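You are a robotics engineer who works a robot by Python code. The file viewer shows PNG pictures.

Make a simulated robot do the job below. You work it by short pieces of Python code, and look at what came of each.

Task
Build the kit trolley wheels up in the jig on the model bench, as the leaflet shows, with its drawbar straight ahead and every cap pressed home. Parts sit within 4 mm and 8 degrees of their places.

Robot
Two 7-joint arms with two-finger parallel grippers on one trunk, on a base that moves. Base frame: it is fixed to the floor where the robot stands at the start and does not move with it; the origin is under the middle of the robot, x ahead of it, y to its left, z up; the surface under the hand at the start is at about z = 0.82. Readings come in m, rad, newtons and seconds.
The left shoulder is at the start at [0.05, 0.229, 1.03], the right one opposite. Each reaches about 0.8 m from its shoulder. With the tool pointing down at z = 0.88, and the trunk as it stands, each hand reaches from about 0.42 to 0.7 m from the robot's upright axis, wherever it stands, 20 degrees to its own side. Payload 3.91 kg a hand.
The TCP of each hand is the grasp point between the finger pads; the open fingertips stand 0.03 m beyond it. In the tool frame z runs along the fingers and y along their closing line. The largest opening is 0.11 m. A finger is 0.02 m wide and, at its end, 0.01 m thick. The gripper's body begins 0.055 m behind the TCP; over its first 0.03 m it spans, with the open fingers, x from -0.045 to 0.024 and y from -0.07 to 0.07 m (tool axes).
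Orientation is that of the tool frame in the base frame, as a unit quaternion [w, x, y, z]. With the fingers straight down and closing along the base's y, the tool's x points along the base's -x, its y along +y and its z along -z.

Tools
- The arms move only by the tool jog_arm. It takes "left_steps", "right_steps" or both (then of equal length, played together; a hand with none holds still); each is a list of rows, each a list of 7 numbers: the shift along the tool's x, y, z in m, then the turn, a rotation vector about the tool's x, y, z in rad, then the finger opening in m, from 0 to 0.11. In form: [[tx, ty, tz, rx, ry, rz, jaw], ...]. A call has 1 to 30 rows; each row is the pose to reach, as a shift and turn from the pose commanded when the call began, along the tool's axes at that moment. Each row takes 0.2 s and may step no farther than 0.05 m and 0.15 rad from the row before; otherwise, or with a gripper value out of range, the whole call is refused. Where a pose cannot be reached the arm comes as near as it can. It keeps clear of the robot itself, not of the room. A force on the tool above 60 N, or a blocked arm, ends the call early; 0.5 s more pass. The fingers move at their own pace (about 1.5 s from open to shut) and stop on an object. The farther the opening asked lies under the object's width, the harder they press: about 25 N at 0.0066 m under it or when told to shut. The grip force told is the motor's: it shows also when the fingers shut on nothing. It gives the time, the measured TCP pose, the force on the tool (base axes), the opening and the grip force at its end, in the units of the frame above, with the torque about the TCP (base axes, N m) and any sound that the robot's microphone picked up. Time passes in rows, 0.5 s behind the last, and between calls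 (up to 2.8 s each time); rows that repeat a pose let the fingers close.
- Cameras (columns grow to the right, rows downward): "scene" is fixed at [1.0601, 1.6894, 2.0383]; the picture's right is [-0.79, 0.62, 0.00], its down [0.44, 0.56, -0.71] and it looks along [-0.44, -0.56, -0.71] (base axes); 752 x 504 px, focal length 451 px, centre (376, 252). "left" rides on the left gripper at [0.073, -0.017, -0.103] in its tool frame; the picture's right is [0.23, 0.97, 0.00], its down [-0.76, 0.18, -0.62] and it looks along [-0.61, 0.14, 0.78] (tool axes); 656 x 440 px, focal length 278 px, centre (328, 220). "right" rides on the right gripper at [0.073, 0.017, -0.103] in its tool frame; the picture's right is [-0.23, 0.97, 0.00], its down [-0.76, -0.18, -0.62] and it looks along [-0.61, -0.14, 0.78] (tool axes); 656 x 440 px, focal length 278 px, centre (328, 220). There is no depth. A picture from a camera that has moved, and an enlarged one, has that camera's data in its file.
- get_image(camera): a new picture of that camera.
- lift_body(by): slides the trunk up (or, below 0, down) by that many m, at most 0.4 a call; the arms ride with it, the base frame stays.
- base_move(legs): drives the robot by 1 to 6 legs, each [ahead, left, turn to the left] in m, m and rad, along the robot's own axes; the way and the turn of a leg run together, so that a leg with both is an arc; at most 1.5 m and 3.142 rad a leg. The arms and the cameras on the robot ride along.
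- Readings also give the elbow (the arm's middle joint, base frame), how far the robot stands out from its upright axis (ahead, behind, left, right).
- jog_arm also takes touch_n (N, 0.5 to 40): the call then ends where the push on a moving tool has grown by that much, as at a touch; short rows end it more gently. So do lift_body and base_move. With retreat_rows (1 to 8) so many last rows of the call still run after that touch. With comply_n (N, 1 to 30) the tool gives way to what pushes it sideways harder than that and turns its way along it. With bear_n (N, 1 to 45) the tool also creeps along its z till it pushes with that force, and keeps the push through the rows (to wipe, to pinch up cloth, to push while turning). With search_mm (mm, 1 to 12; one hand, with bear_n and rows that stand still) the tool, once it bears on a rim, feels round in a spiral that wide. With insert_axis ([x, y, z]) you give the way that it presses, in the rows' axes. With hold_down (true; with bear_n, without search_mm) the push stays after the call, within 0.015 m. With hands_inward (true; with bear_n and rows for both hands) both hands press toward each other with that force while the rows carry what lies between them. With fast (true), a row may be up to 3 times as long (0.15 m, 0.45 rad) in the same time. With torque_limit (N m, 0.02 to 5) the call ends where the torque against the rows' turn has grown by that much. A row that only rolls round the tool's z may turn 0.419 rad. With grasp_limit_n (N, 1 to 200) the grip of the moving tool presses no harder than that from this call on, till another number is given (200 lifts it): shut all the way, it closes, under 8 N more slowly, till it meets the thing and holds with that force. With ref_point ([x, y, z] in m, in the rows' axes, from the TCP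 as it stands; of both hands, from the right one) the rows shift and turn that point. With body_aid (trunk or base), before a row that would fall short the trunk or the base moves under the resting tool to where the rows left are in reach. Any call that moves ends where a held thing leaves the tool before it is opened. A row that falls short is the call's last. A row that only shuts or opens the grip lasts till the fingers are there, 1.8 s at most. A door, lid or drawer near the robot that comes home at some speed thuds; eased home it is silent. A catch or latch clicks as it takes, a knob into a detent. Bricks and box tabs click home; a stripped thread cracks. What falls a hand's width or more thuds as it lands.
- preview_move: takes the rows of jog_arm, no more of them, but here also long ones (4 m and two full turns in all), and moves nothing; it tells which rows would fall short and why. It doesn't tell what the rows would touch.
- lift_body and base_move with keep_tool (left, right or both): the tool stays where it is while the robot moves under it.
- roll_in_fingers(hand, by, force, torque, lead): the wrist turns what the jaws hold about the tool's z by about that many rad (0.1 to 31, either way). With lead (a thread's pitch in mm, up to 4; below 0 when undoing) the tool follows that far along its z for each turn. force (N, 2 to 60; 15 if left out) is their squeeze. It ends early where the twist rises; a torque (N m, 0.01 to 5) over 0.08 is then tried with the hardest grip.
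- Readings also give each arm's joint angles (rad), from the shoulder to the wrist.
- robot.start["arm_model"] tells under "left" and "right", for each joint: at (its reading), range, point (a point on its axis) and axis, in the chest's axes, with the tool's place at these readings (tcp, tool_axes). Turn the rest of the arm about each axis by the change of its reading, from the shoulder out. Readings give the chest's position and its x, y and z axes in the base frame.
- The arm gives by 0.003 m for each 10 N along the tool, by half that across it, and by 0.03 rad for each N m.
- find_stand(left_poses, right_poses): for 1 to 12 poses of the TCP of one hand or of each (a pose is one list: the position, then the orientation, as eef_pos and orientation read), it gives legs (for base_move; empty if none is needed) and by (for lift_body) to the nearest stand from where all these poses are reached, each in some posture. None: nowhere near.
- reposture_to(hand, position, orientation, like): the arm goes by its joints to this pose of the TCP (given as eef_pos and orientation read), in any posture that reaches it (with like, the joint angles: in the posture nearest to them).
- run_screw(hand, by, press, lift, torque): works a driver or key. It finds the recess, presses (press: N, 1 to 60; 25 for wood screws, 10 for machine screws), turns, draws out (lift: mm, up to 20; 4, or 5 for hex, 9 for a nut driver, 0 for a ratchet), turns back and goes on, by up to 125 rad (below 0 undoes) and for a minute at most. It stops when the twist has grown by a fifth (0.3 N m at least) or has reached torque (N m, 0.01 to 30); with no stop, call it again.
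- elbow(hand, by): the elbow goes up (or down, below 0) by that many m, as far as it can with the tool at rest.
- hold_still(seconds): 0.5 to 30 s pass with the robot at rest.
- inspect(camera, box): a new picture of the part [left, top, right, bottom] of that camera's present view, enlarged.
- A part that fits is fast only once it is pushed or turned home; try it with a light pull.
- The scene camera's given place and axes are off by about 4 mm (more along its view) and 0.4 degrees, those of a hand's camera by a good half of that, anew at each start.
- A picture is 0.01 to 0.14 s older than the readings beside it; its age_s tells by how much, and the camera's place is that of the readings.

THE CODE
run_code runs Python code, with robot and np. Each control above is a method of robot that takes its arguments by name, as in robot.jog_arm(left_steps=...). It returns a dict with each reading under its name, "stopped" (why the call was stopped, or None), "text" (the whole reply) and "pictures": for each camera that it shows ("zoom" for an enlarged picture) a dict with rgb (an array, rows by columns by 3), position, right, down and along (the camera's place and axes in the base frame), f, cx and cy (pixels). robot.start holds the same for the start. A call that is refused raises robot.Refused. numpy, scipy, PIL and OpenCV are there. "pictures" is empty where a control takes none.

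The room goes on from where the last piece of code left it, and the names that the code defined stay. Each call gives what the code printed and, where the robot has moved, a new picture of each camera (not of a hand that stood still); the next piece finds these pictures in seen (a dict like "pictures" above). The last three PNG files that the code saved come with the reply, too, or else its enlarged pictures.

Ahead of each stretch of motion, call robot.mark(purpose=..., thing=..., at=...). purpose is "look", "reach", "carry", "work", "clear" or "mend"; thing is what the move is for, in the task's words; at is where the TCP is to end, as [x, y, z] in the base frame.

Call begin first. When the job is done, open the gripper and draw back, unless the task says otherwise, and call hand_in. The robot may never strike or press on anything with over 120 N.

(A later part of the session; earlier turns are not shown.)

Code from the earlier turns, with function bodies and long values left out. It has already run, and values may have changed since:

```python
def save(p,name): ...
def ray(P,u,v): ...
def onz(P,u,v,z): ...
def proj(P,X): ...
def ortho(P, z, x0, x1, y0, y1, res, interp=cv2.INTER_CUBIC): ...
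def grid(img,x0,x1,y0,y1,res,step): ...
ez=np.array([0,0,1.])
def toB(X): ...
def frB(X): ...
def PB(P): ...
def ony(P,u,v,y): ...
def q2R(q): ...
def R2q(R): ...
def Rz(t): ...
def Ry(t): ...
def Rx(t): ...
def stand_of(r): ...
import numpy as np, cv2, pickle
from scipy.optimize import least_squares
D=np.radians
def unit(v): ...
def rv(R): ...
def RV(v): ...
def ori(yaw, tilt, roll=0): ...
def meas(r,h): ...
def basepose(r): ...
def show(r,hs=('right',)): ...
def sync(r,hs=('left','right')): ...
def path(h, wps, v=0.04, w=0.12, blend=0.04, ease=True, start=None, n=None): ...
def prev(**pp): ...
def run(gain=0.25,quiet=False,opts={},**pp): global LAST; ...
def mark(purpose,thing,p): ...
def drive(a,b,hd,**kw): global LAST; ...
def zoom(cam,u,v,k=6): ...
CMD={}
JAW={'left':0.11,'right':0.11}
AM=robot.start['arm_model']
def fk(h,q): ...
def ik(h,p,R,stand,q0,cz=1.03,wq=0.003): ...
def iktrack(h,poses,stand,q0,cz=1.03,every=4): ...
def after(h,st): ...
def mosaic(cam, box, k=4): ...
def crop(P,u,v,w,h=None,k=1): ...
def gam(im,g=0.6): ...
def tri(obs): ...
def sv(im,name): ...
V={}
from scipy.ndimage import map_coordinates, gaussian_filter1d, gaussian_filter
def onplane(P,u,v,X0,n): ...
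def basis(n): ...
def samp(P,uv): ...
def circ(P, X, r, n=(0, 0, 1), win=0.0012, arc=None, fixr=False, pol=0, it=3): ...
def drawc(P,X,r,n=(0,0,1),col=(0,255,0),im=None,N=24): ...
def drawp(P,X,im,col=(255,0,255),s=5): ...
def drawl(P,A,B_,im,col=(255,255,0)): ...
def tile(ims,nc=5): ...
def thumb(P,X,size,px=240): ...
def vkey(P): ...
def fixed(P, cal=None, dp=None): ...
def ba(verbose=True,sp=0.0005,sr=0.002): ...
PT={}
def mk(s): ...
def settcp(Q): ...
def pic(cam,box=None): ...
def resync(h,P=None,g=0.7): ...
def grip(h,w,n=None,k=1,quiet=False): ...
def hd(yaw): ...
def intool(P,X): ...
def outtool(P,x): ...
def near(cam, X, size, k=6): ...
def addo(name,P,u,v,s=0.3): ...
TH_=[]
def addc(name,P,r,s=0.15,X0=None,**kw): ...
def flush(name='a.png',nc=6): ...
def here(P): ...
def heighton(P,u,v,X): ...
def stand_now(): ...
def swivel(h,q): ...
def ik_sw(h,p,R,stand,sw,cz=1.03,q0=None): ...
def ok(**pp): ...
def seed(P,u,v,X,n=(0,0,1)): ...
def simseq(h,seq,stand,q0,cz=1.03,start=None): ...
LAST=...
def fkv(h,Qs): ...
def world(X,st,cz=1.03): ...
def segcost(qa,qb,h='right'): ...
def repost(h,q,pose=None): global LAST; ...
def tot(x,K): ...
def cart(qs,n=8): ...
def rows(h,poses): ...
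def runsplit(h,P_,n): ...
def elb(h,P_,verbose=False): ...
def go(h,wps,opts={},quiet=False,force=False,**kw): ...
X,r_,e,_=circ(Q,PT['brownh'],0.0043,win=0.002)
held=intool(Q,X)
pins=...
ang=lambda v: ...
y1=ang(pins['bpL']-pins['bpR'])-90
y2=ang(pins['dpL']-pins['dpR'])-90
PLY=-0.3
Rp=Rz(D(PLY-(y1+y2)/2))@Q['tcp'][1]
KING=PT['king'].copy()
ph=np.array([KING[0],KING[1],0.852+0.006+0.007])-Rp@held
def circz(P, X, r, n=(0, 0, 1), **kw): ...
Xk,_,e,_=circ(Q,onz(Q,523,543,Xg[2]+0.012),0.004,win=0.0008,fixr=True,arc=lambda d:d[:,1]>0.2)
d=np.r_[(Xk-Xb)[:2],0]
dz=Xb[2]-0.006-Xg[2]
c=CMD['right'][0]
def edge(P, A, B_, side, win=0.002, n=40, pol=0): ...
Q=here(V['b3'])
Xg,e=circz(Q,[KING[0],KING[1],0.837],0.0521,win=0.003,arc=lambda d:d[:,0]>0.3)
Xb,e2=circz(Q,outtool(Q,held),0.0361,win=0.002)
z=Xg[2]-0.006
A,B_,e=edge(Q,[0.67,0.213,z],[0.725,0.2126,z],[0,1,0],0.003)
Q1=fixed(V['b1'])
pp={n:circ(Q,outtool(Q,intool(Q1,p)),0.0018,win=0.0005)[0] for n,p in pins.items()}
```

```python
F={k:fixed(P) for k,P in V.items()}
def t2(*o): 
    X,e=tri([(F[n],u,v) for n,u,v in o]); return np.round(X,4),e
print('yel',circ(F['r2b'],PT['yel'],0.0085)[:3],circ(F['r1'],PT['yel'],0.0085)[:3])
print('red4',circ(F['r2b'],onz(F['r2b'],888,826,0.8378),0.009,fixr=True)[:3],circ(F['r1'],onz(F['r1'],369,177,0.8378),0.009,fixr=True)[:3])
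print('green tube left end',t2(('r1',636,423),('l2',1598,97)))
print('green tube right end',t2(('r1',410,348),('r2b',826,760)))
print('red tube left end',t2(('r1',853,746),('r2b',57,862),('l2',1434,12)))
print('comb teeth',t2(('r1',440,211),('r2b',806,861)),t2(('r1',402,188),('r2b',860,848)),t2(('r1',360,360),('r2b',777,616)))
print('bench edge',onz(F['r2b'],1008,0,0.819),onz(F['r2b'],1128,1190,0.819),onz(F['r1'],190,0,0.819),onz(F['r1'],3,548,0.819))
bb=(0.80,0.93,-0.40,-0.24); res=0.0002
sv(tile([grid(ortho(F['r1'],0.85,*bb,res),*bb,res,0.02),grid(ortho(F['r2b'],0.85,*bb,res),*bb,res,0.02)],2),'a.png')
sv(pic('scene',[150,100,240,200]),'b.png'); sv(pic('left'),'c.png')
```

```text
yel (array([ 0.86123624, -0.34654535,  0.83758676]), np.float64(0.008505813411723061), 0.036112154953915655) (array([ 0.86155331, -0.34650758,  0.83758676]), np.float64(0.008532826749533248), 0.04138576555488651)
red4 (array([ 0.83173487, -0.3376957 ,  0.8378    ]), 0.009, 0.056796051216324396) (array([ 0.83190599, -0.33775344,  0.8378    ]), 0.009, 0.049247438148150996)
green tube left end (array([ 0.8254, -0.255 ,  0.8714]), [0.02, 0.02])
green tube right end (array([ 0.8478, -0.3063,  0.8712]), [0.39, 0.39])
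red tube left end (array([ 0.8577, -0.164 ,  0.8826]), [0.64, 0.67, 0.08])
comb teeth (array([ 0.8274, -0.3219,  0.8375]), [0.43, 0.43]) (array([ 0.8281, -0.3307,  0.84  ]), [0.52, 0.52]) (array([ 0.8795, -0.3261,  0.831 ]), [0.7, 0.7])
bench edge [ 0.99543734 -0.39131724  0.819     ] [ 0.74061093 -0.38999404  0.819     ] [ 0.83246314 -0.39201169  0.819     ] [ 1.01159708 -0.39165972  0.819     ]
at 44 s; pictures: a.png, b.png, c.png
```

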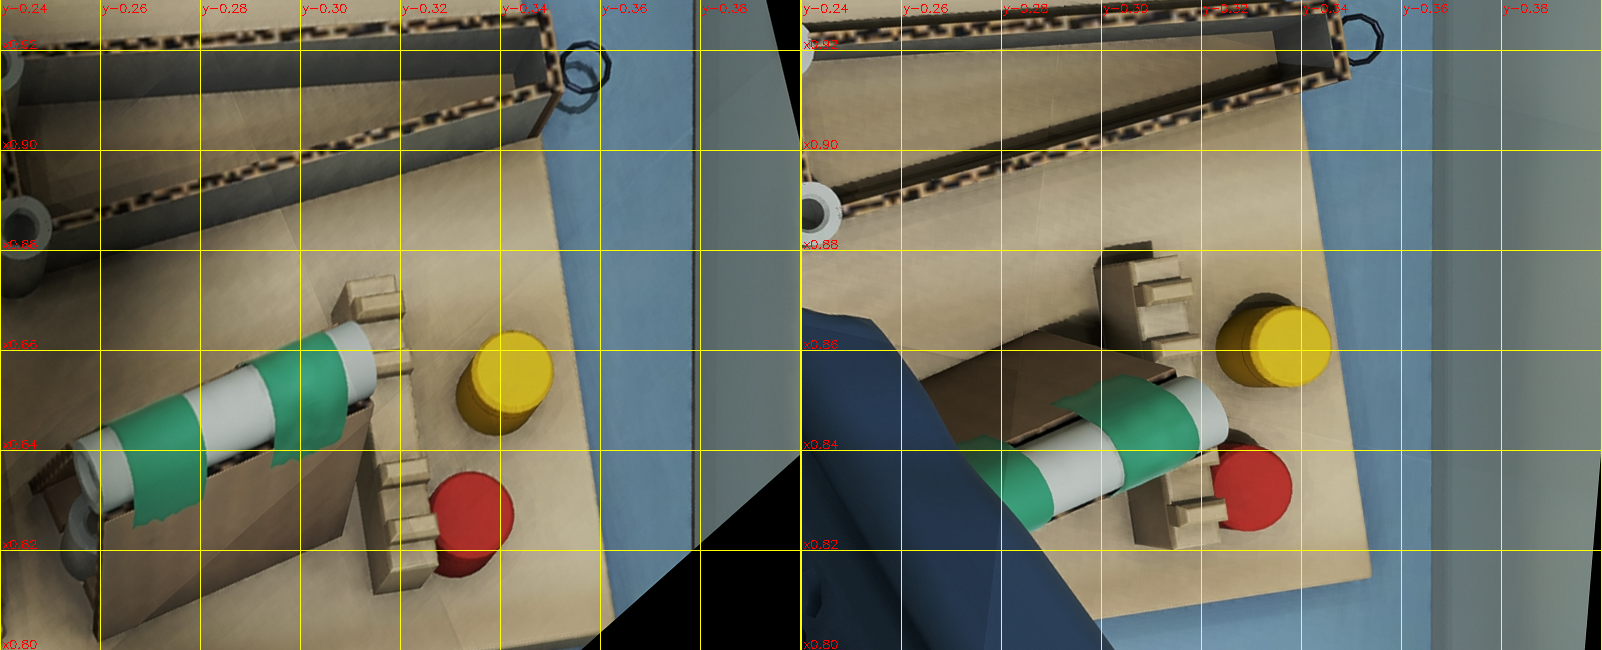

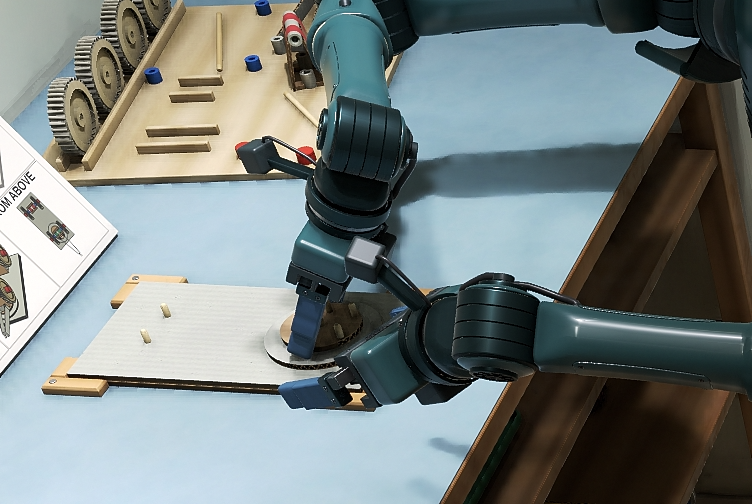

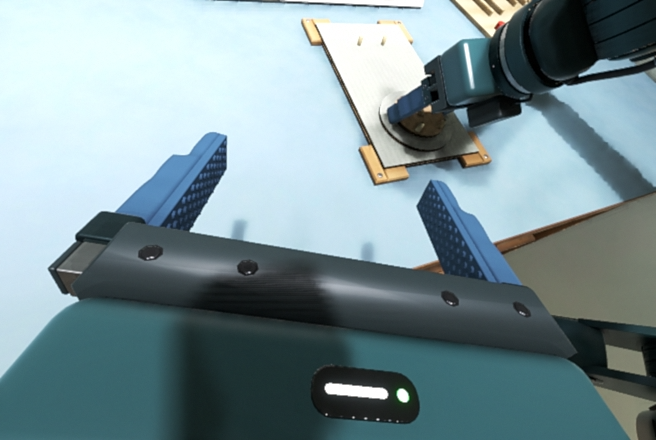

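```python
c,R=CMD['right']; R=Rz(D(0.5))@R; c=c+[0,0,-0.0008]
mark('clear','brown disc',c+[0,0,0.04])
r=run(gain=0,quiet=True,right=[(c,R,0.063),(c,R,0.086)])
YEL=np.array([0.8614,-0.3465,0.8376]); Ry_=ori(110,-15); CORP=np.array([0.0097,0,0.030])
pg=np.r_[YEL[:2],0.826+0.003]+0.005*hd(110)-Ry_@CORP
mark('reach','yellow cap',pg)
r=go('right',[(c+[0,0,0.045],None,0.086),([0.80,0.0,0.955],ori(55,10),0.025),(pg+[-0.005,0.04,0.10],ori(105,-15)),(pg+[0,0.008,0.045],Ry_)],blend=0.03); resync('right')
V['y1']=mosaic('right',[230,110,450,260],5); sv(V['y1'],'a.png')
V['l3']=mosaic('left',[350,40,510,185],6); sv(V['l3'],'b.png')
```

```text
model right rows 21 elbow min b -0.31 min z 1.02 margin 0.04 err 0.0000 [ 1.51  1.99 -1.34  1.16 -1.87  1.68 -1.82]
t=49.3 stopped: None
  right p [ 0.8593 -0.3351  0.9073] dcmd [-0.9  0.2  1.8] [-0.13  0.02 -0.02] F [-0.3  0.2  0. ] T [-0.02  0.01  0.02] w 0.0248 g 0.1
    elbow [ 0.542 -0.307  1.088] q [ 1.08  2.05 -1.24  1.18 -1.59  1.5  -1.78] chest z 1.0252
   right joints allow a turn about the tool's z of: [4.712, -1.222]
  rest right [ 0.86   -0.333   0.9056] off [-0.23  2.28  0.13] [-2.1  1.2  0.1]
at 49 s; pictures: scene, right, a.png, b.png
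```

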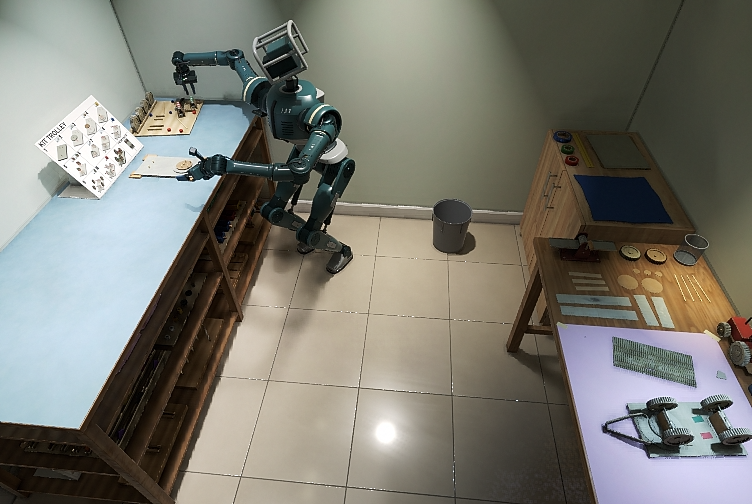

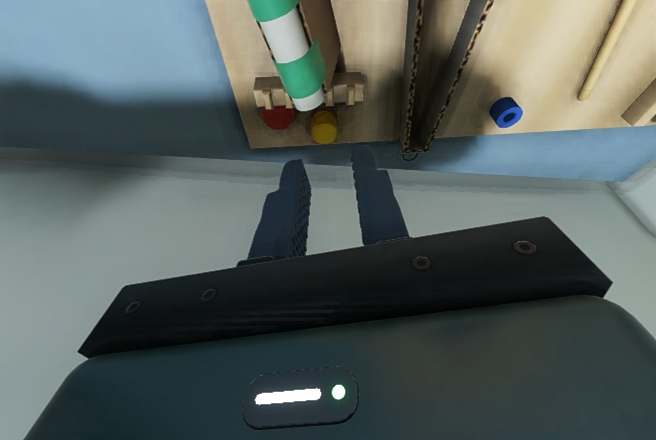

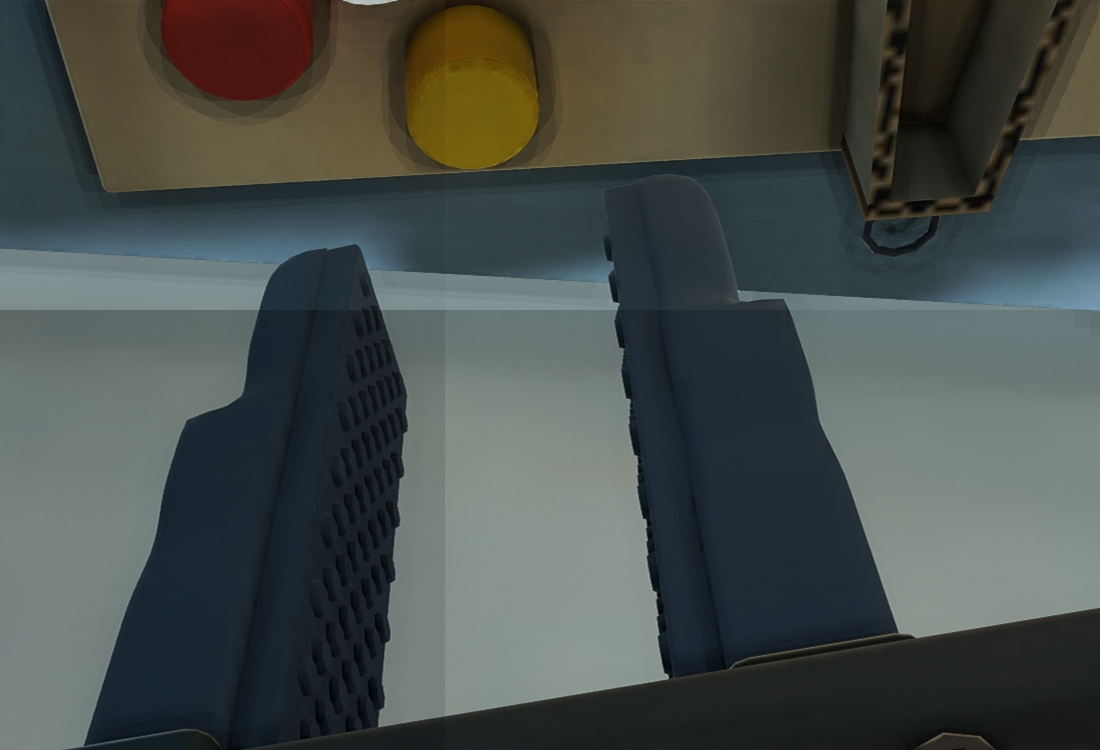

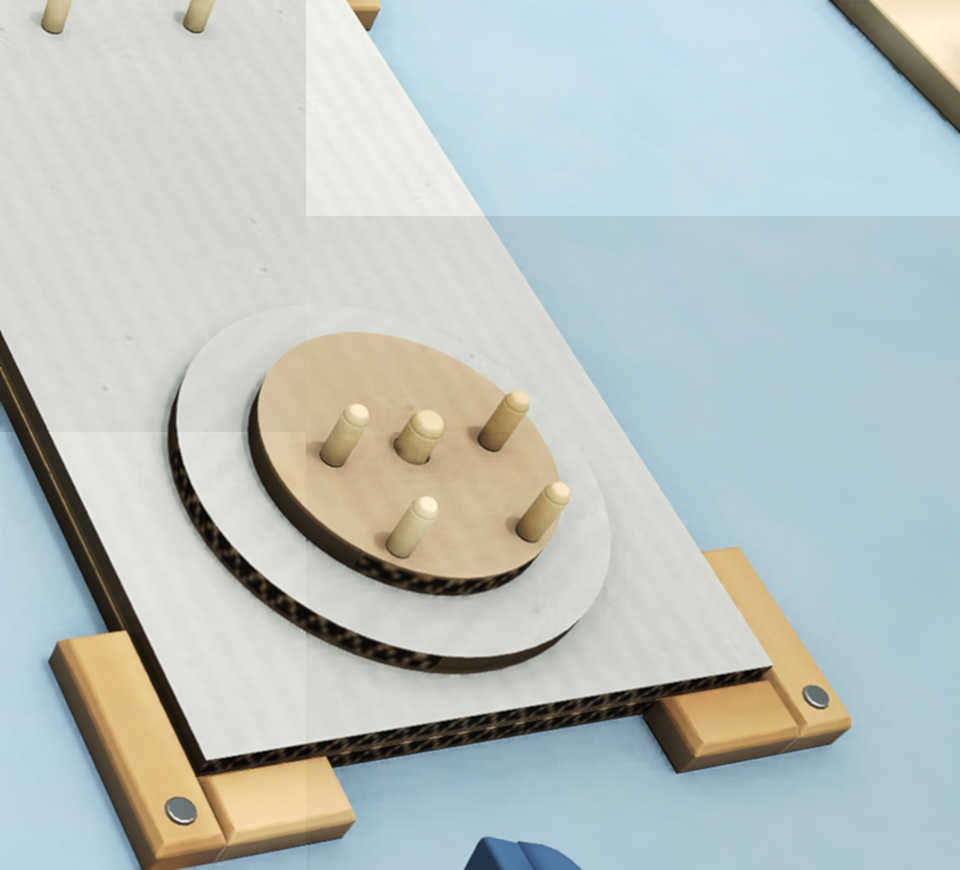

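```python
V['y1b']=mosaic('right',[235,0,540,165],4)
Q=here(V['y1'])
X,r_,e,_=circ(Q,YEL,0.0085,win=0.0015,arc=lambda d:d@hd(110)<0.2); print(X,r_,e)
Xc,rc,e,_=circ(fixed(V['y1b']),PT['blueC'],0.0075,win=0.002); print(Xc,PT['blueC'],rc,e)
T=thumb(Q,X,0.035,400); im=gam(T['rgb']); drawc(T,X,r_,im=im); drawc(T,X-[0,0,0.012],r_,im=im,col=(255,0,255)); sv(im,'a.png')
assert np.linalg.norm(X-YEL)<0.003
pg=np.r_[X[:2],X[2]-0.012+0.003]+0.005*hd(110)-Ry_@CORP
r=go('right',[(pg+[0,0,0.022],Ry_),(pg,Ry_)],v=0.008,blend=0.006,opts={'touch_n':3}); resync('right')
V['y2']=mosaic('right',[270,120,400,230],6); sv(gam(V['y2']['rgb']),'b.png')
```

```text
[ 0.86224507 -0.34563427  0.8376    ] 0.008523132292232399 0.020055012318098538
[ 0.977339   -0.32373699  0.83898789] [ 0.97654297 -0.32491194  0.83898789] 0.0074637280606872644 0.02437583973551067
t=51.9 stopped: None
  right p [ 0.8615 -0.3428  0.8609] dcmd [ 0.4 -0.4  0.8] [-0.26 -0.07 -0.01] F [0.4 0.8 0.8] T [-0.01  0.01  0.01] w 0.0248 g 0.1
    elbow [ 0.544 -0.308  1.076] q [ 1.14  2.03 -1.4   1.16 -1.57  1.38 -1.78] chest z 1.0242
   right joints allow a turn about the tool's z of: [4.712, -1.222]
  rest right [ 0.86   -0.3424  0.8598] off [-1.08  0.05 -0.3 ] [-2.4 -1.2 -0.3]
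at 52 s; pictures: scene, right, a.png, b.png
```

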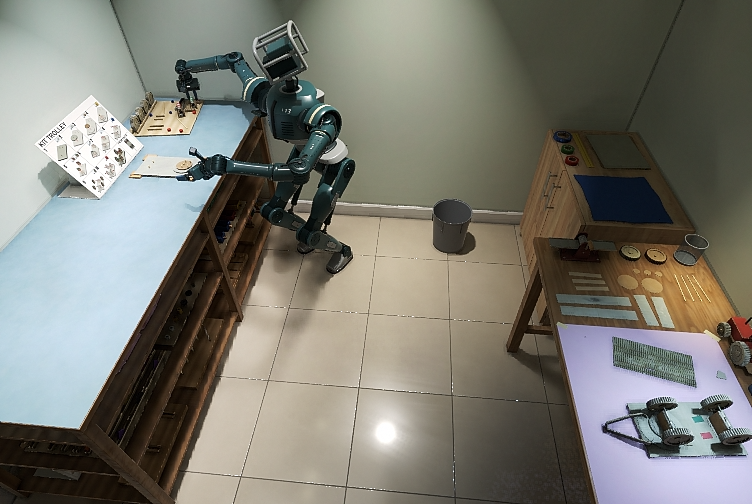

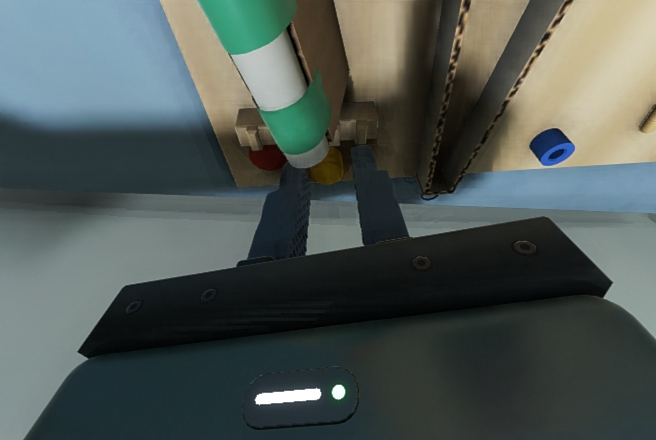

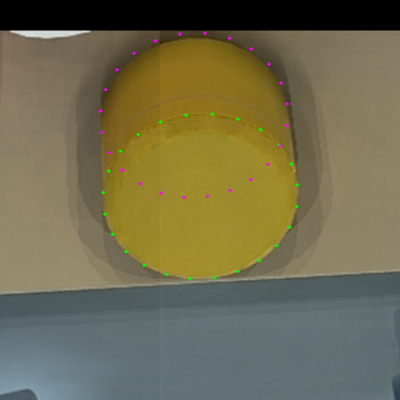

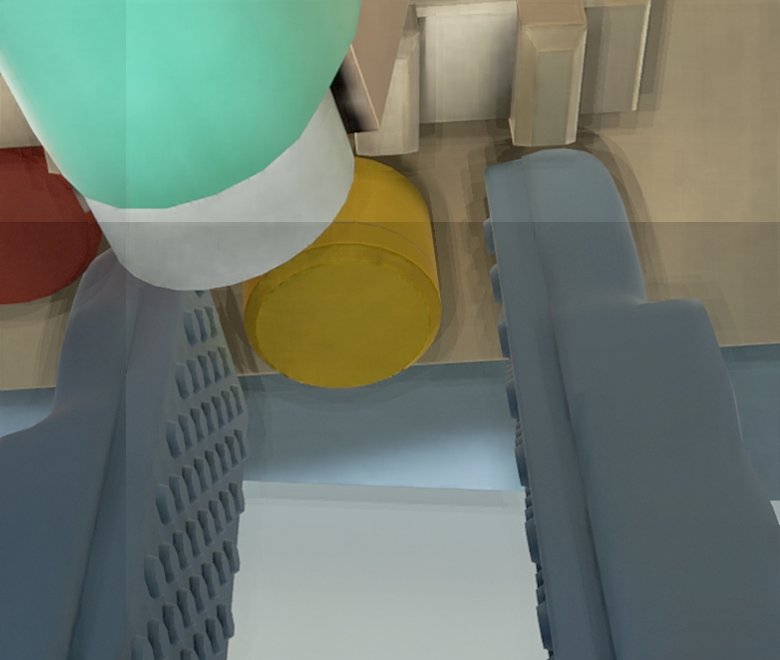

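```python
Q=fixed(V['y2']); X,e=circz(Q,YEL,0.0085,win=0.0015,arc=lambda d:d@hd(110)<0.2); print(X,e,intool(Q,X))
r=grip('right',0.004,35); print(r['right_width'])
V['y3']=mosaic('right',[270,120,400,230],6); Q=fixed(V['y3']); X,e=circz(Q,X,0.0085,win=0.0012,arc=lambda d:d@hd(110)<0.2); held=intool(Q,X); heldn=Q['tcp'][1].T@ez; print(X,held)
sv(gam(V['y3']['rgb']),'a.png')
if 0.013<r['right_width']<0.018:
    Rp=Rz(D(-20))@Q['tcp'][1]
    KING=np.array([0.6630,0.2874,0.8525])
    ph=KING+[0,0,0.012+0.006]-Rp@held; c=CMD['right'][0]
    mark('carry','yellow cap',ph-[0,0,0.015])
    r=go('right',[(c+[0,0.004,0.045],None),(c+[-0.005,0.045,0.10],None),([0.79,0.02,0.955],None),(ph+[0.005,-0.02,0.035],Rp),(ph,Rp)],blend=0.025); resync('right')
    V['y4']=mosaic('right',[240,70,420,230],6); sv(gam(V['y4']['rgb']),'b.png')
    V['l4']=mosaic('left',[370,70,479,143],6); sv(gam(V['l4']['rgb']),'c.png')
```

```text
[ 0.86030259 -0.34594506  0.83793758] 0.037351216129360425 [ 0.00239004 -0.00093778  0.02199018]
t=52.5 stopped: None
  right p [ 0.8615 -0.3428  0.8609] dcmd [ 1.1 -0.4  1. ] [-0.17 -0.02 -0.  ] F [-0.  -0.6 -0.6] T [ 0.01 -0.06  0.01] w 0.0159 g 24.9
    elbow [ 0.544 -0.308  1.076] q [ 1.14  2.03 -1.4   1.16 -1.57  1.38 -1.78] chest z 1.0242
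   right joints allow a turn about the tool's z of: [4.712, -1.222]
0.0159
[ 0.86149047 -0.34949371  0.83451703] [-0.00028143 -0.00093528  0.02626468]
  model right rows 22 elbow min b -0.30 min z 1.06 margin 0.02 err 0.0003 [-1.08  2.55  0.93  1.37 -1.1   1.6  -0.02]
t=57.3 stopped: None
  right p [0.6623 0.2933 0.8997] dcmd [-1.7 -1.2  3.9] [ 0.13  0.01 -0.03] F [0.2 0.8 0.4] T [-0.03  0.02 -0.01] w 0.0159 g 24.9
    elbow [0.636 0.053 1.153] q [-1.03  2.57  0.86  1.38 -1.05  1.57 -0.04] chest z 1.0242
   right joints allow a turn about the tool's z of: [2.967, -2.967]
  rest right [0.6635 0.2966 0.8999] off [-0.41  2.04  4.14] [ 1.7 -0.2 -0.3]
at 57 s; pictures: scene, right, a.png, b.png, c.png
```

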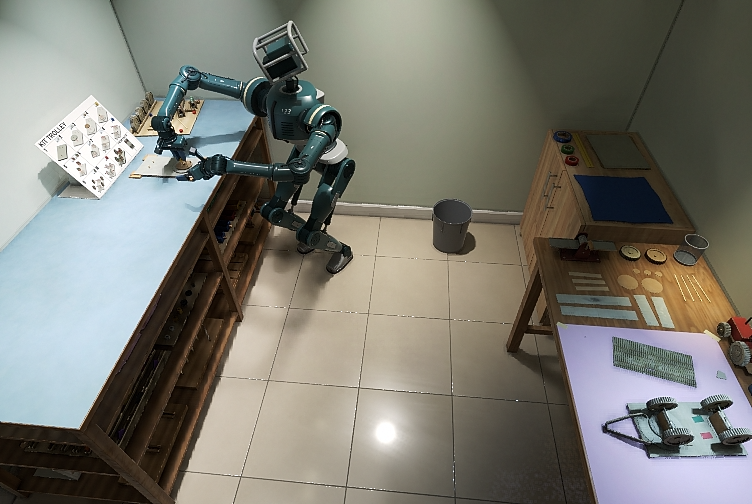

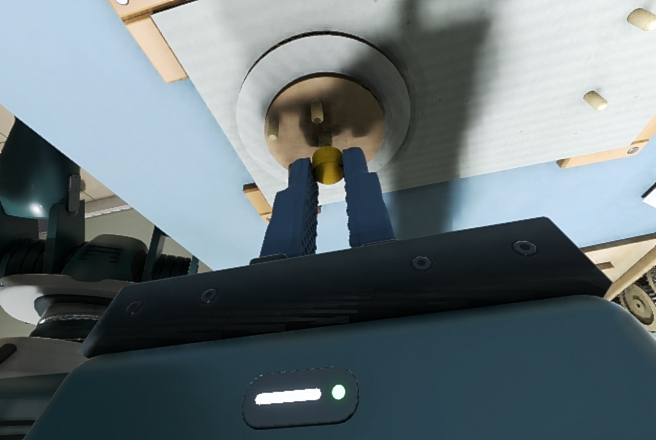

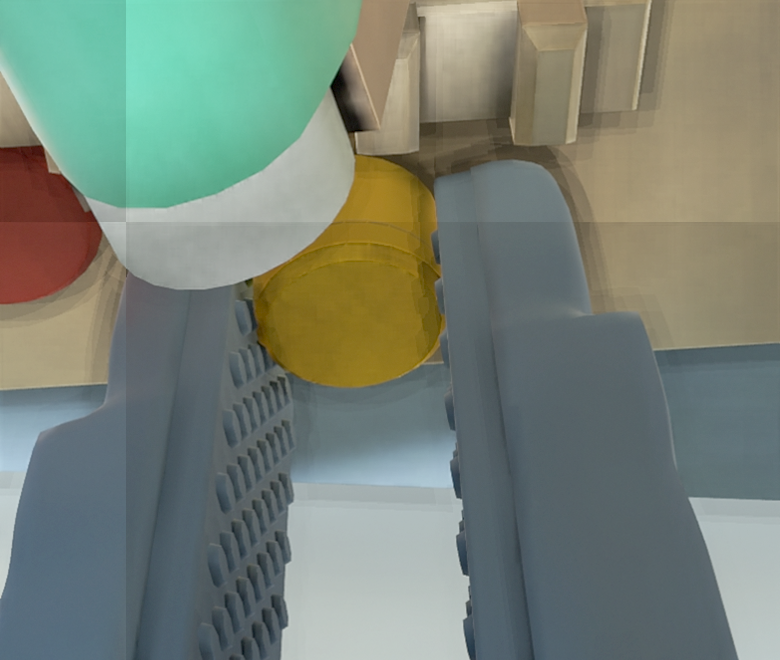

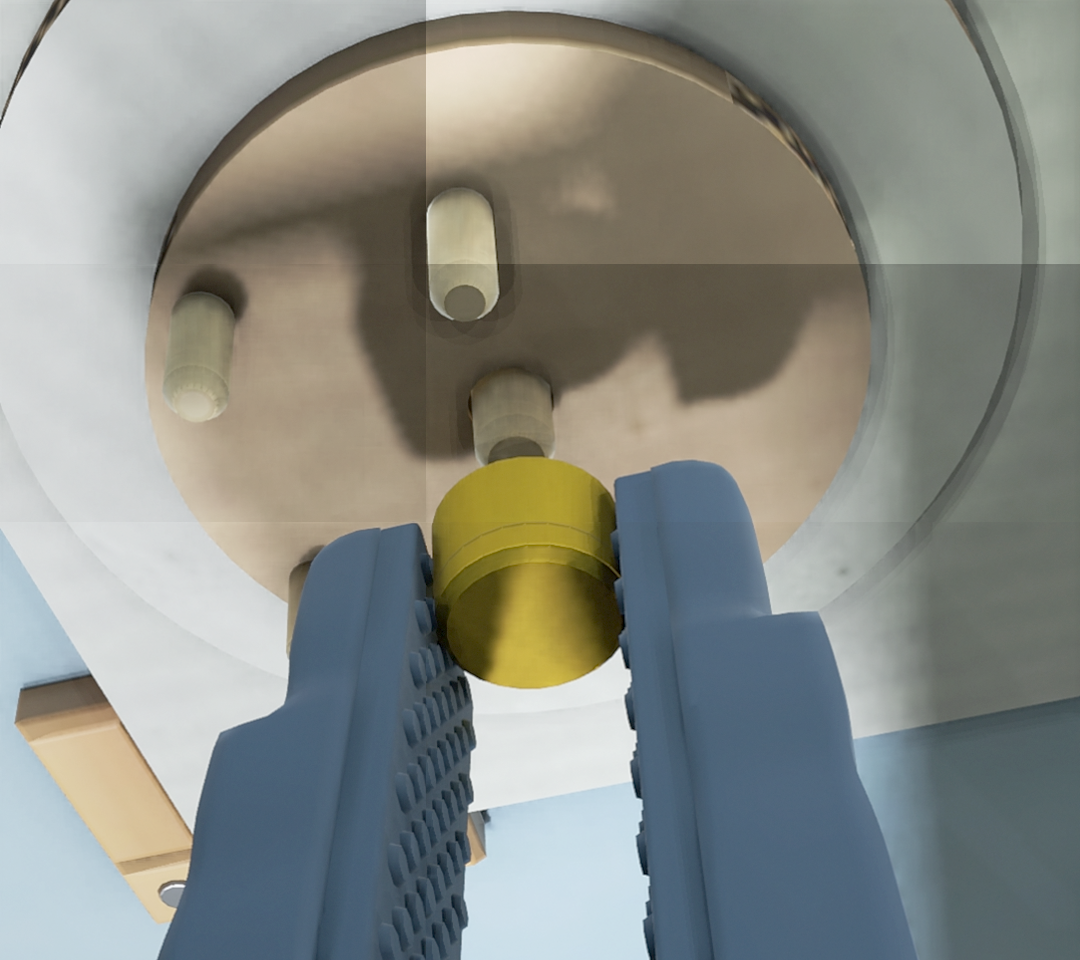

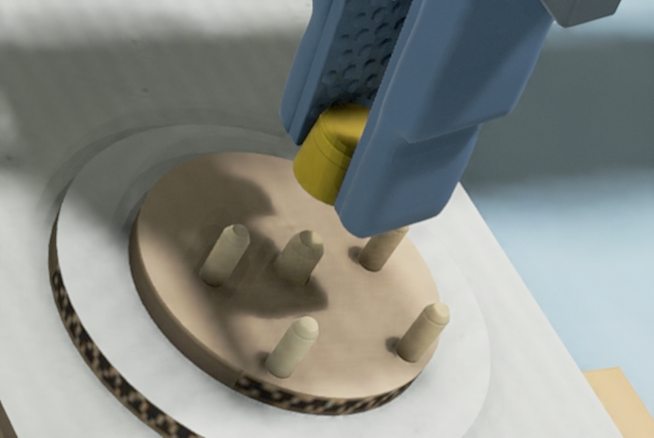

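```python
lib6=r'''
def edgepts(P,pts,nrm,win,pol=0,chan=None):
    # pts: 3D points on a predicted edge, nrm: 3D outward directions; win in m. returns found pixels, image normals, weights
    uv=proj(P,pts); tg=proj(P,pts+nrm[1]*1e-4)-uv; tg/=np.linalg.norm(tg,axis=1)[:,None]; nn=np.stack([-tg[:,1],tg[:,0]],1)
    nn*=np.sign(((proj(P,pts+nrm[0]*1e-4)-uv)*nn).sum(1))[:,None]
    sc=P['f']/((pts-P['position'])@P['along']); s=np.linspace(-1,1,41)
    G_=uv[:,None,:]+(s[None,:]*win*sc[:,None])[...,None]*nn[:,None,:]
    I=np.sqrt(samp(P,G_)+4)
    if chan is not None: I=(I@np.array(chan,float))[...,None]
    G=gaussian_filter1d(I,1.5,axis=1,order=1,mode='nearest'); g=np.linalg.norm(G,axis=2) if pol==0 else pol*G.sum(2)
    j=np.argmax(g[:,1:-1],1)+1; ii=np.arange(len(pts)); a,b,c=g[ii,j-1],g[ii,j],g[ii,j+1]
    o=s[j]+np.clip(0.5*(a-c)/(a-2*b+c-1e-9),-1,1)*(s[1]-s[0])
    return uv+(o*win*sc)[:,None]*nn,nn,np.clip(b/(np.percentile(b,70)+1e-9),0.0,1)**0.7,sc
def ring(X,n,r,a0,a1,ref,N=30):
    # arc of a circle; angles in degrees from the direction ref, counter-clockwise about n
    n=unit(n); e1=unit(ref-(ref@n)*n); e2=np.cross(n,e1); th=D(np.linspace(a0,a1,N)); d=np.cos(th)[:,None]*e1+np.sin(th)[:,None]*e2
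    return X+r*d,(d,np.cross(n,d))
def sil(P,A,B_,r,s,N=20):
    # silhouette line of a cylinder from A to B, on side s (+1/-1)
    n=unit(B_-A); w=P['position']-A; w=w-(w@n)*n; L=np.linalg.norm(w); w/=L; d=w*r/L+s*np.cross(n,w)*np.sqrt(1-(r/L)**2)
    return A+np.linspace(0,1,N)[:,None]*(B_-A)+r*d,(np.tile(d,(N,1)),np.tile(n,(N,1)))
def line(A,B_,out,N=20):
    return A+np.linspace(0,1,N)[:,None]*(B_-A),(np.tile(unit(out),(N,1)),np.tile(unit(B_-A),(N,1)))
def fitmodel(model,x0,sig,wins=(0.0015,0.0008,0.0004),show_=None,size=0.04,ctr=None,name='a.png',px=420,g=0.65):
    # model(x) -> list of (P,(pts,nrm),opts); sig: prior sigmas (units of x)
    x=np.array(x0,float); x0=x.copy(); sig=np.array(sig,float)
    for w in wins:
        E=[edgepts(P,*c,w,**o) for P,c,o in model(x)]
        def f(y):
            R_=[]
            for (P,c,o),(uv,nn,wt,sc) in zip(model(x0+y*sig),E):
                e=((proj(P,c[0])-uv)*nn).sum(1)/sc*1000/0.08; R_.append(wt*np.sign(e)*np.sqrt(np.log1p(e*e/2)*2+1e-12)*np.sqrt(6/len(e)))
            return np.r_[np.concatenate(R_),y]
        o=least_squares(f,(x-x0)/sig,diff_step=None); x=x0+o.x*sig
    sd=np.sqrt(np.diag(np.linalg.inv(o.jac.T@o.jac)))*sig
    res=[float(np.median(abs(((proj(P,c[0])-uv)*nn).sum(1)/sc*1000))) for (P,c,_),(uv,nn,wt,sc) in zip(model(x),E)]
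    print('  fit',np.round(x,4),'sd*1e3',np.round(sd*1000,2),'res',np.round(res,2))
    if show_:
        for P in show_:
            T=thumb(P,x[:3] if ctr is None else ctr(x),size,px); im=gam(T['rgb'],g)
            for P2,c,_ in model(x):
                if P2 is P:
                    for u,v in proj(T,c[0][::2]): cv2.circle(im,(int((u-0.5)*16),int((v-0.5)*16)),14,(0,255,0),-1,cv2.LINE_AA,4)
            TH_.append(im)
    return x
def toward(P,X): return P['position']-np.asarray(X)
'''
open('lib6.py','w').write(lib6); exec(lib6)
QR=here(V['y4']); QL=fixed(V['l4'])
YC={'chan':[0.5,0.5,-1],'pol':-1}
def mcap(x):
    X=x[:3]; tR=toward(QR,X); tL=toward(QL,X); Bm=X-[0,0,x[3]]
    return [(QR,ring(X,ez,0.0085,130,225,tR),YC),(QR,ring(Bm,ez,0.0085,-70,55,tR),YC),(QL,ring(Bm,ez,0.0085,-75,10,tL),YC),(QL,sil(QL,Bm,Bm+[0,0,0.006],0.0085,-1),YC)]
xc=fitmodel(mcap,np.r_[outtool(QR,[0.0024,0,0.022]),0.0115],[0.002]*3+[0.0005],wins=(0.002,0.001,0.0005),show_=[QR,QL]); print(intool(QR,xc[:3]))
def mpin(x):
    X=x[:3]; A=X+[0,0,0.001]; B_=X+[0,0,0.006]
    return [(QR,sil(QR,A,B_,0.004,1),{}),(QR,sil(QR,A,B_,0.004,-1),{}),(QL,sil(QL,A,B_,0.004,1),{}),(QL,sil(QL,A,B_,0.004,-1),{}),
      (QR,ring(X,ez,0.0361,-100,100,toward(QR,X)),{}),(QL,ring(X,ez,0.0361,-170,-60,toward(QL,X)),{})]
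xp=fitmodel(mpin,[0.663,0.2875,0.843],[0.002]*3,show_=[QR,QL],size=0.09); flush(nc=4); print((xp-xc[:3])*1000)
```

```text
fit [0.6633 0.2918 0.877  0.0113] sd*1e3 [0.06 0.09 0.1  0.08] res [0.02 0.04 0.33 0.13]
[ 0.00131468 -0.00024574  0.02341821]
  fit [0.6623 0.2877 0.8434] sd*1e3 [0.02 0.05 0.09] res [0.03 0.04 0.07 0.12 0.15 0.13]
[ -1.02713512  -4.0513908  -33.61035536]
at 57 s; pictures: a.png
```

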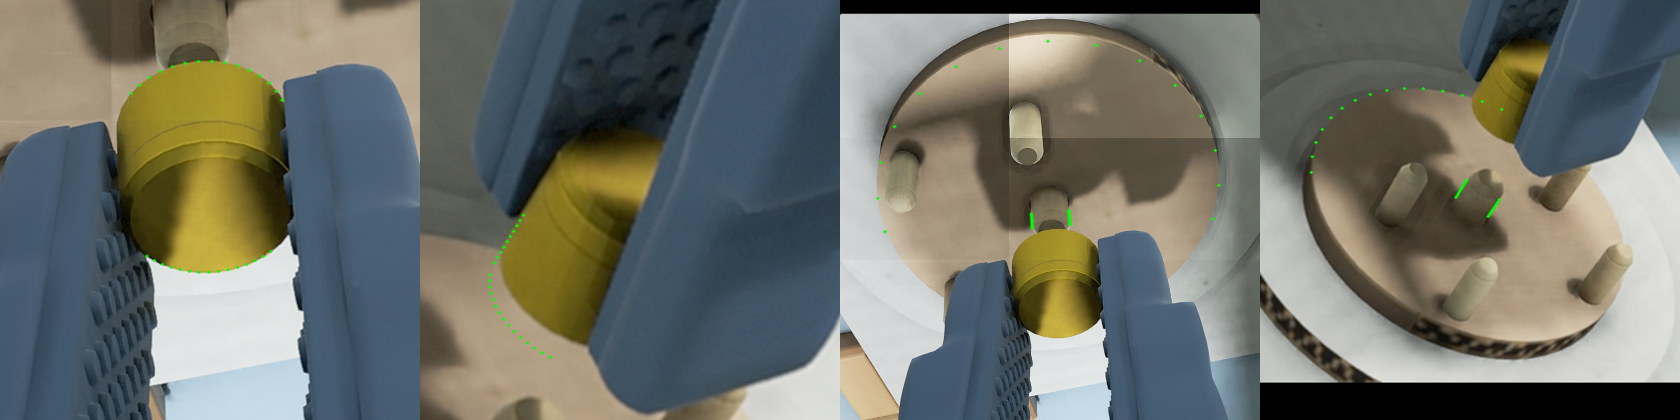

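```python
def shifted(Q,d):
    P=dict(Q); P['position']=Q['position']+d
    if 'tcp' in Q: P['tcp']=(Q['tcp'][0]+d,Q['tcp'][1])
    return P
def showm(M,X,size,px=420,g=0.65):
    seen_=[]
    for P,_,_ in M:
        if any(P['rgb'] is s for s in seen_): continue
        seen_.append(P['rgb']); T=thumb(P,X,size,px); im=gam(T['rgb'],g)
        for P2,c,_ in M:
            if P2['rgb'] is P['rgb']:
                for u,v in proj(T,c[0][::2]): cv2.circle(im,(int((u-0.5)*16),int((v-0.5)*16)),14,(0,255,0),-1,cv2.LINE_AA,4)
        TH_.append(im)
def mboth(x):
    R_=shifted(QR,x[7:10]); X=x[:3]; tR=toward(R_,X); tL=toward(QL,X); Bm=X-[0,0,x[3]]; K=x[4:7]; A=K+[0,0,0.001]; B_=K+[0,0,0.006]
    return [(R_,ring(X,ez,0.0085,130,225,tR),YC),(R_,ring(Bm,ez,0.0085,-70,55,tR),YC),(QL,ring(Bm,ez,0.0085,-75,10,tL),YC),(QL,sil(QL,Bm,Bm+[0,0,0.006],0.0085,-1),YC),
     (R_,sil(R_,A,B_,0.004,1),{}),(R_,sil(R_,A,B_,0.004,-1),{}),(QL,sil(QL,A,B_,0.004,1),{}),(QL,sil(QL,A,B_,0.004,-1),{}),
     (R_,ring(K,ez,0.0361,-110,110,toward(R_,K)),{}),(QL,ring(K,ez,0.0361,-170,-90,toward(QL,K)),{}),(QL,ring(K,ez,0.0361,-70,70,toward(QL,K)),{}),
     (R_,ring(K-[0,0,0.006],ez,0.0521,-110,-80,toward(R_,K)),{})][:-1]
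x0=np.r_[xc[:3]+[0,-0.0008,0.0008],0.0113,xp,0,0,0]
x=fitmodel(mboth,x0,[0.002]*3+[0.0003]+[0.002]*3+[0.001]*3,wins=(0.002,0.0012,0.0007,0.0004))
showm(mboth(x),x[:3]-[0,0,0.02],0.06,600); flush(nc=2); print((x[4:7]-x[:3])*1000,intool(shifted(QR,x[7:10]),x[:3]))
```

```text
fit [ 0.6638  0.2918  0.8789  0.0108  0.6627  0.2871  0.8429  0.0003 -0.0013  0.0007] sd*1e3 [0.27 0.31 0.28 0.11 0.26 0.3  0.29 0.27 0.32 0.35] res [0.03 0.05 0.09 0.08 0.03 0.02 0.09 0.08 0.08 0.11 0.09]
[ -1.09724007  -4.63931214 -35.98667903] [ 0.00225657 -0.00004603  0.02185119]
at 57 s; pictures: a.png
```

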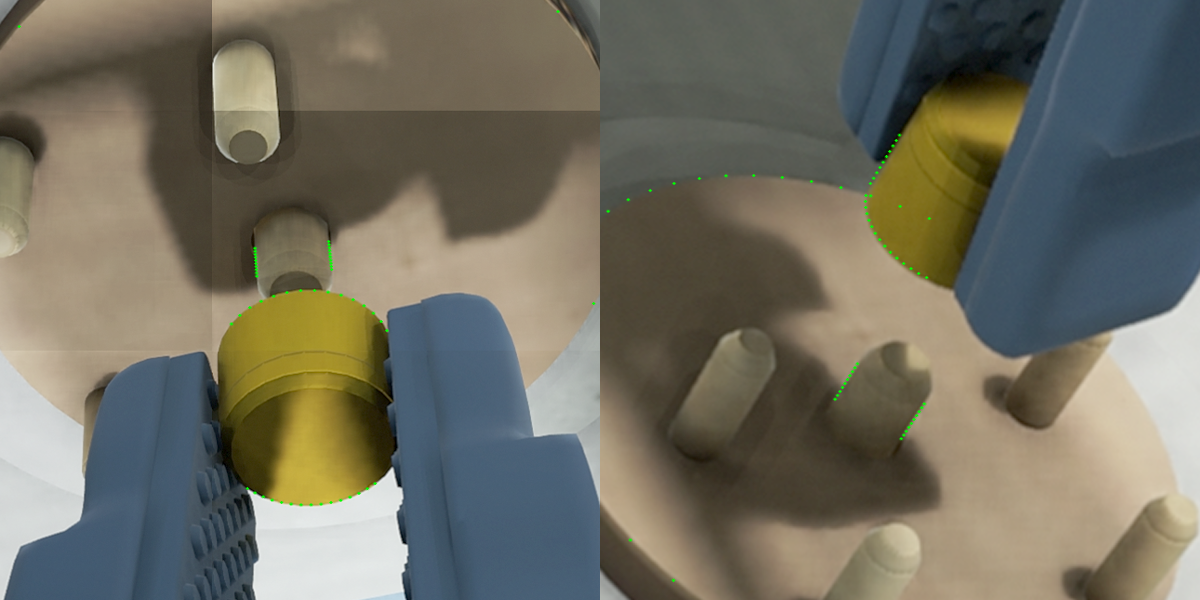

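```python
c=CMD['right'][0]; d=np.r_[(x[4:7]-x[:3])[:2],0]; YH=intool(shifted(QR,x[7:10]),x[:3]); xprev=x.copy()
r=go('right',[(c+d+[0,0,-0.009],None),(c+d+[0,0,-0.014],None),(c+d+[0,0,-0.025],None)],v=0.003,blend=0.002,opts={'touch_n':4},force=True); resync('right')
V['y5']=mosaic('right',[240,70,420,230],6); V['l5']=mosaic('left',[370,70,479,143],6)
sv(tile([gam(crop(V['y5'],530,520,600,438)['rgb']),gam(V['l5']['rgb'])],2),'a.png')
```

```text
model right rows 11 elbow min b 0.05 min z 1.13 margin 0.02 err 0.0000 [-1.11  2.53  0.93  1.4  -1.13  1.56 -0.  ]
t=59.6 stopped: stopped in row 9 (right hand): the force on the tool changed by as much as was asked; the commanded pose now lies on the row's line, as far along as the tool got
  right p [0.6632 0.2875 0.8843] dcmd [ 0.8 -4.4  9.4] [ 0.03  0.02 -0.02] F [ 0.1  0.1 -0.1] T [ 0.03 -0.02  0.  ] w 0.0159 g 25.3
    elbow [0.638 0.048 1.144] q [-1.06  2.54  0.87  1.42 -1.08  1.54 -0.02] chest z 1.0253
   right joints allow a turn about the tool's z of: [2.967, -2.967] | stopped in row 9 (right hand): the force on the tool changed by as much as was asked; the commanded pose now lies on the row's line, as far along as the tool got
  rest right [0.6633 0.288  0.8836] off [ 0.08  0.48 -0.66] [ 0.7  1.9 -1. ]
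at 60 s; pictures: scene, right, a.png
```

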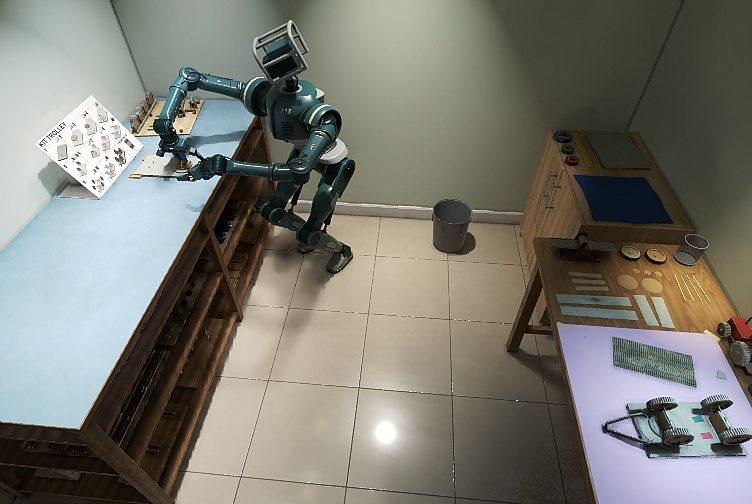

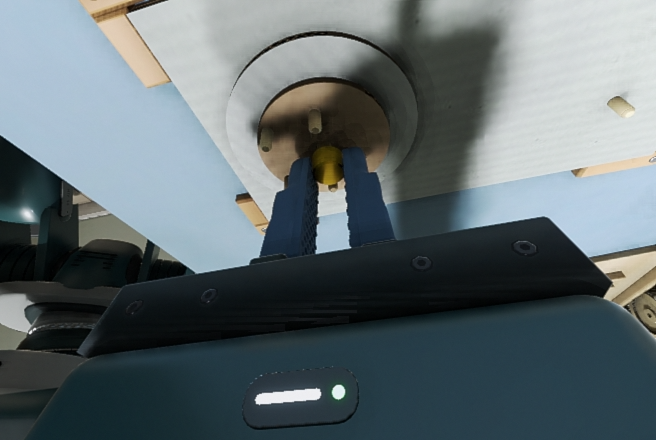

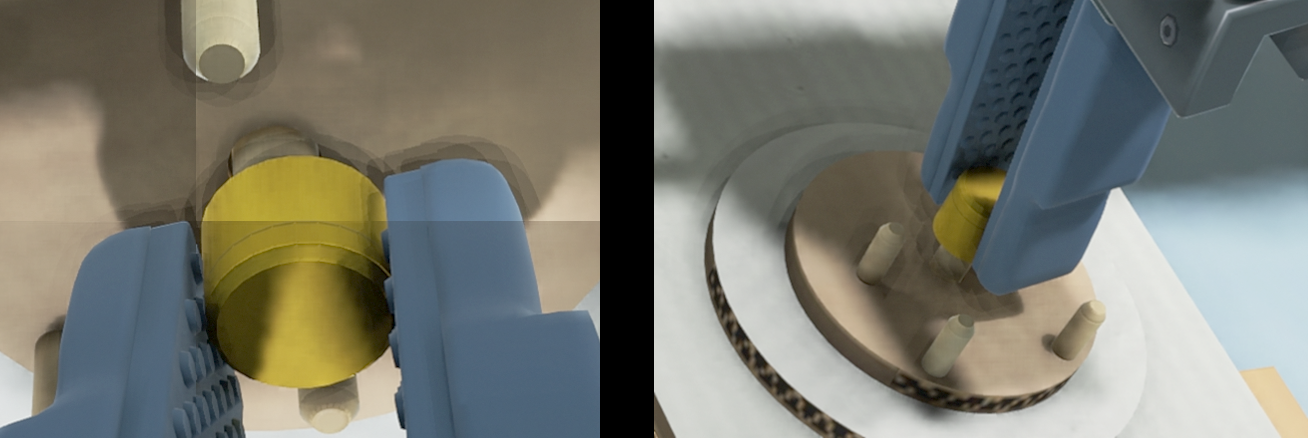

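```python
QR=here(V['y5']); QL=fixed(V['l5'])
def mboth2(x):
    R_=shifted(QR,x[3:6]); X=outtool(R_,YH+x[6:9]); tR=toward(R_,X); tL=toward(QL,X); Bm=X-[0,0,0.0108]; K=x[:3]
    return [(R_,ring(X,ez,0.0085,130,225,tR),YC),(R_,ring(Bm,ez,0.0085,-70,55,tR),YC),(QL,ring(Bm,ez,0.0085,-75,10,tL),YC),(QL,sil(QL,Bm,Bm+[0,0,0.006],0.0085,-1),YC),
     (R_,ring(K,ez,0.0361,-110,110,toward(R_,K)),{}),(QL,ring(K,ez,0.0361,-170,-90,toward(QL,K)),{}),(QL,ring(K,ez,0.0361,-70,70,toward(QL,K)),{})]
x=fitmodel(mboth2,np.r_[xprev[4:7],np.zeros(6)],[0.0004]*3+[0.001]*3+[0.0002]*3,wins=(0.002,0.0012,0.0007,0.0004))
Xc=outtool(shifted(QR,x[3:6]),YH+x[6:9]); showm(mboth2(x),Xc-[0,0,0.012],0.085,600); flush(nc=2); print((x[:3]-Xc)*1000, QR['tcp'][0]+x[3:6])
```

```text
fit [ 0.6626  0.2866  0.8432  0.0006  0.0006  0.0002  0.0001  0.0001 -0.0001] sd*1e3 [0.18 0.19 0.19 0.18 0.21 0.22 0.08 0.07 0.15] res [0.09 0.09 0.1  0.12 0.06 0.1  0.09]
[ -1.23884268   1.37957174 -18.96662844] [0.66388554 0.28858721 0.88382247]
at 60 s; pictures: a.png
```

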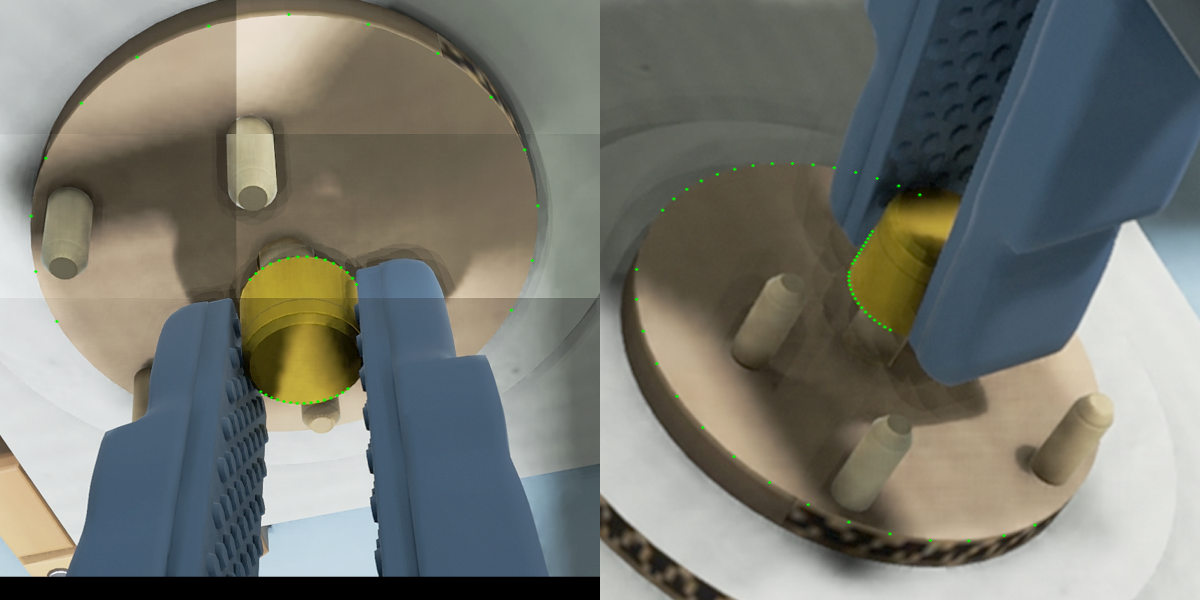

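```python
c=CMD['right'][0]; d=np.r_[(x[:3]-Xc)[:2],0]; xprev=x.copy()
mark('work','yellow cap',c+d+[0,0,-0.008])
P_=[(c+d,CMD['right'][1],JAW['right'])]*2+[(c+d+[0,0,-0.0015*i],CMD['right'][1],JAW['right']) for i in range(1,7)]
if ok(right=P_): r=run(gain=0,right=P_,opts={'touch_n':6})
V['y6']=mosaic('right',[240,70,420,230],6); V['l6']=mosaic('left',[370,70,479,143],6)
QR=here(V['y6']); QL=fixed(V['l6'])
x=fitmodel(mboth2,np.r_[xprev[:3],np.zeros(6)],[0.0004]*3+[0.001]*3+[0.0003]*3,wins=(0.002,0.0012,0.0007,0.0004))
Xc=outtool(shifted(QR,x[3:6]),YH+x[6:9]); showm(mboth2(x),Xc-[0,0,0.012],0.06,600); flush(nc=2); print((x[:3]-Xc)*1000, QR['tcp'][0]+x[3:6])
```

```text
t=61.7 stopped: None
  right p [0.6624 0.2904 0.876 ] dcmd [0.3 1.1 1.4] [-0.15 -0.08 -0.05] F [ 0.9 -1.6  3.5] T [-0.02 -0.03 -0.01] w 0.0159 g 24.5
    elbow [0.64  0.053 1.142] q [-1.07  2.55  0.86  1.41 -1.08  1.53 -0.01] chest z 1.0253
   right joints allow a turn about the tool's z of: [2.967, -2.967]
  fit [ 0.6627  0.287   0.8429 -0.     -0.0013  0.0007  0.0002  0.0001 -0.0004] sd*1e3 [0.18 0.19 0.2  0.19 0.22 0.25 0.1  0.07 0.19] res [0.11 0.06 0.15 0.1  0.07 0.11 0.13]
[ -0.15280329  -0.68847362 -11.3185378 ] [0.66278929 0.29088392 0.87557944]
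at 62 s; pictures: scene, right, a.png
```

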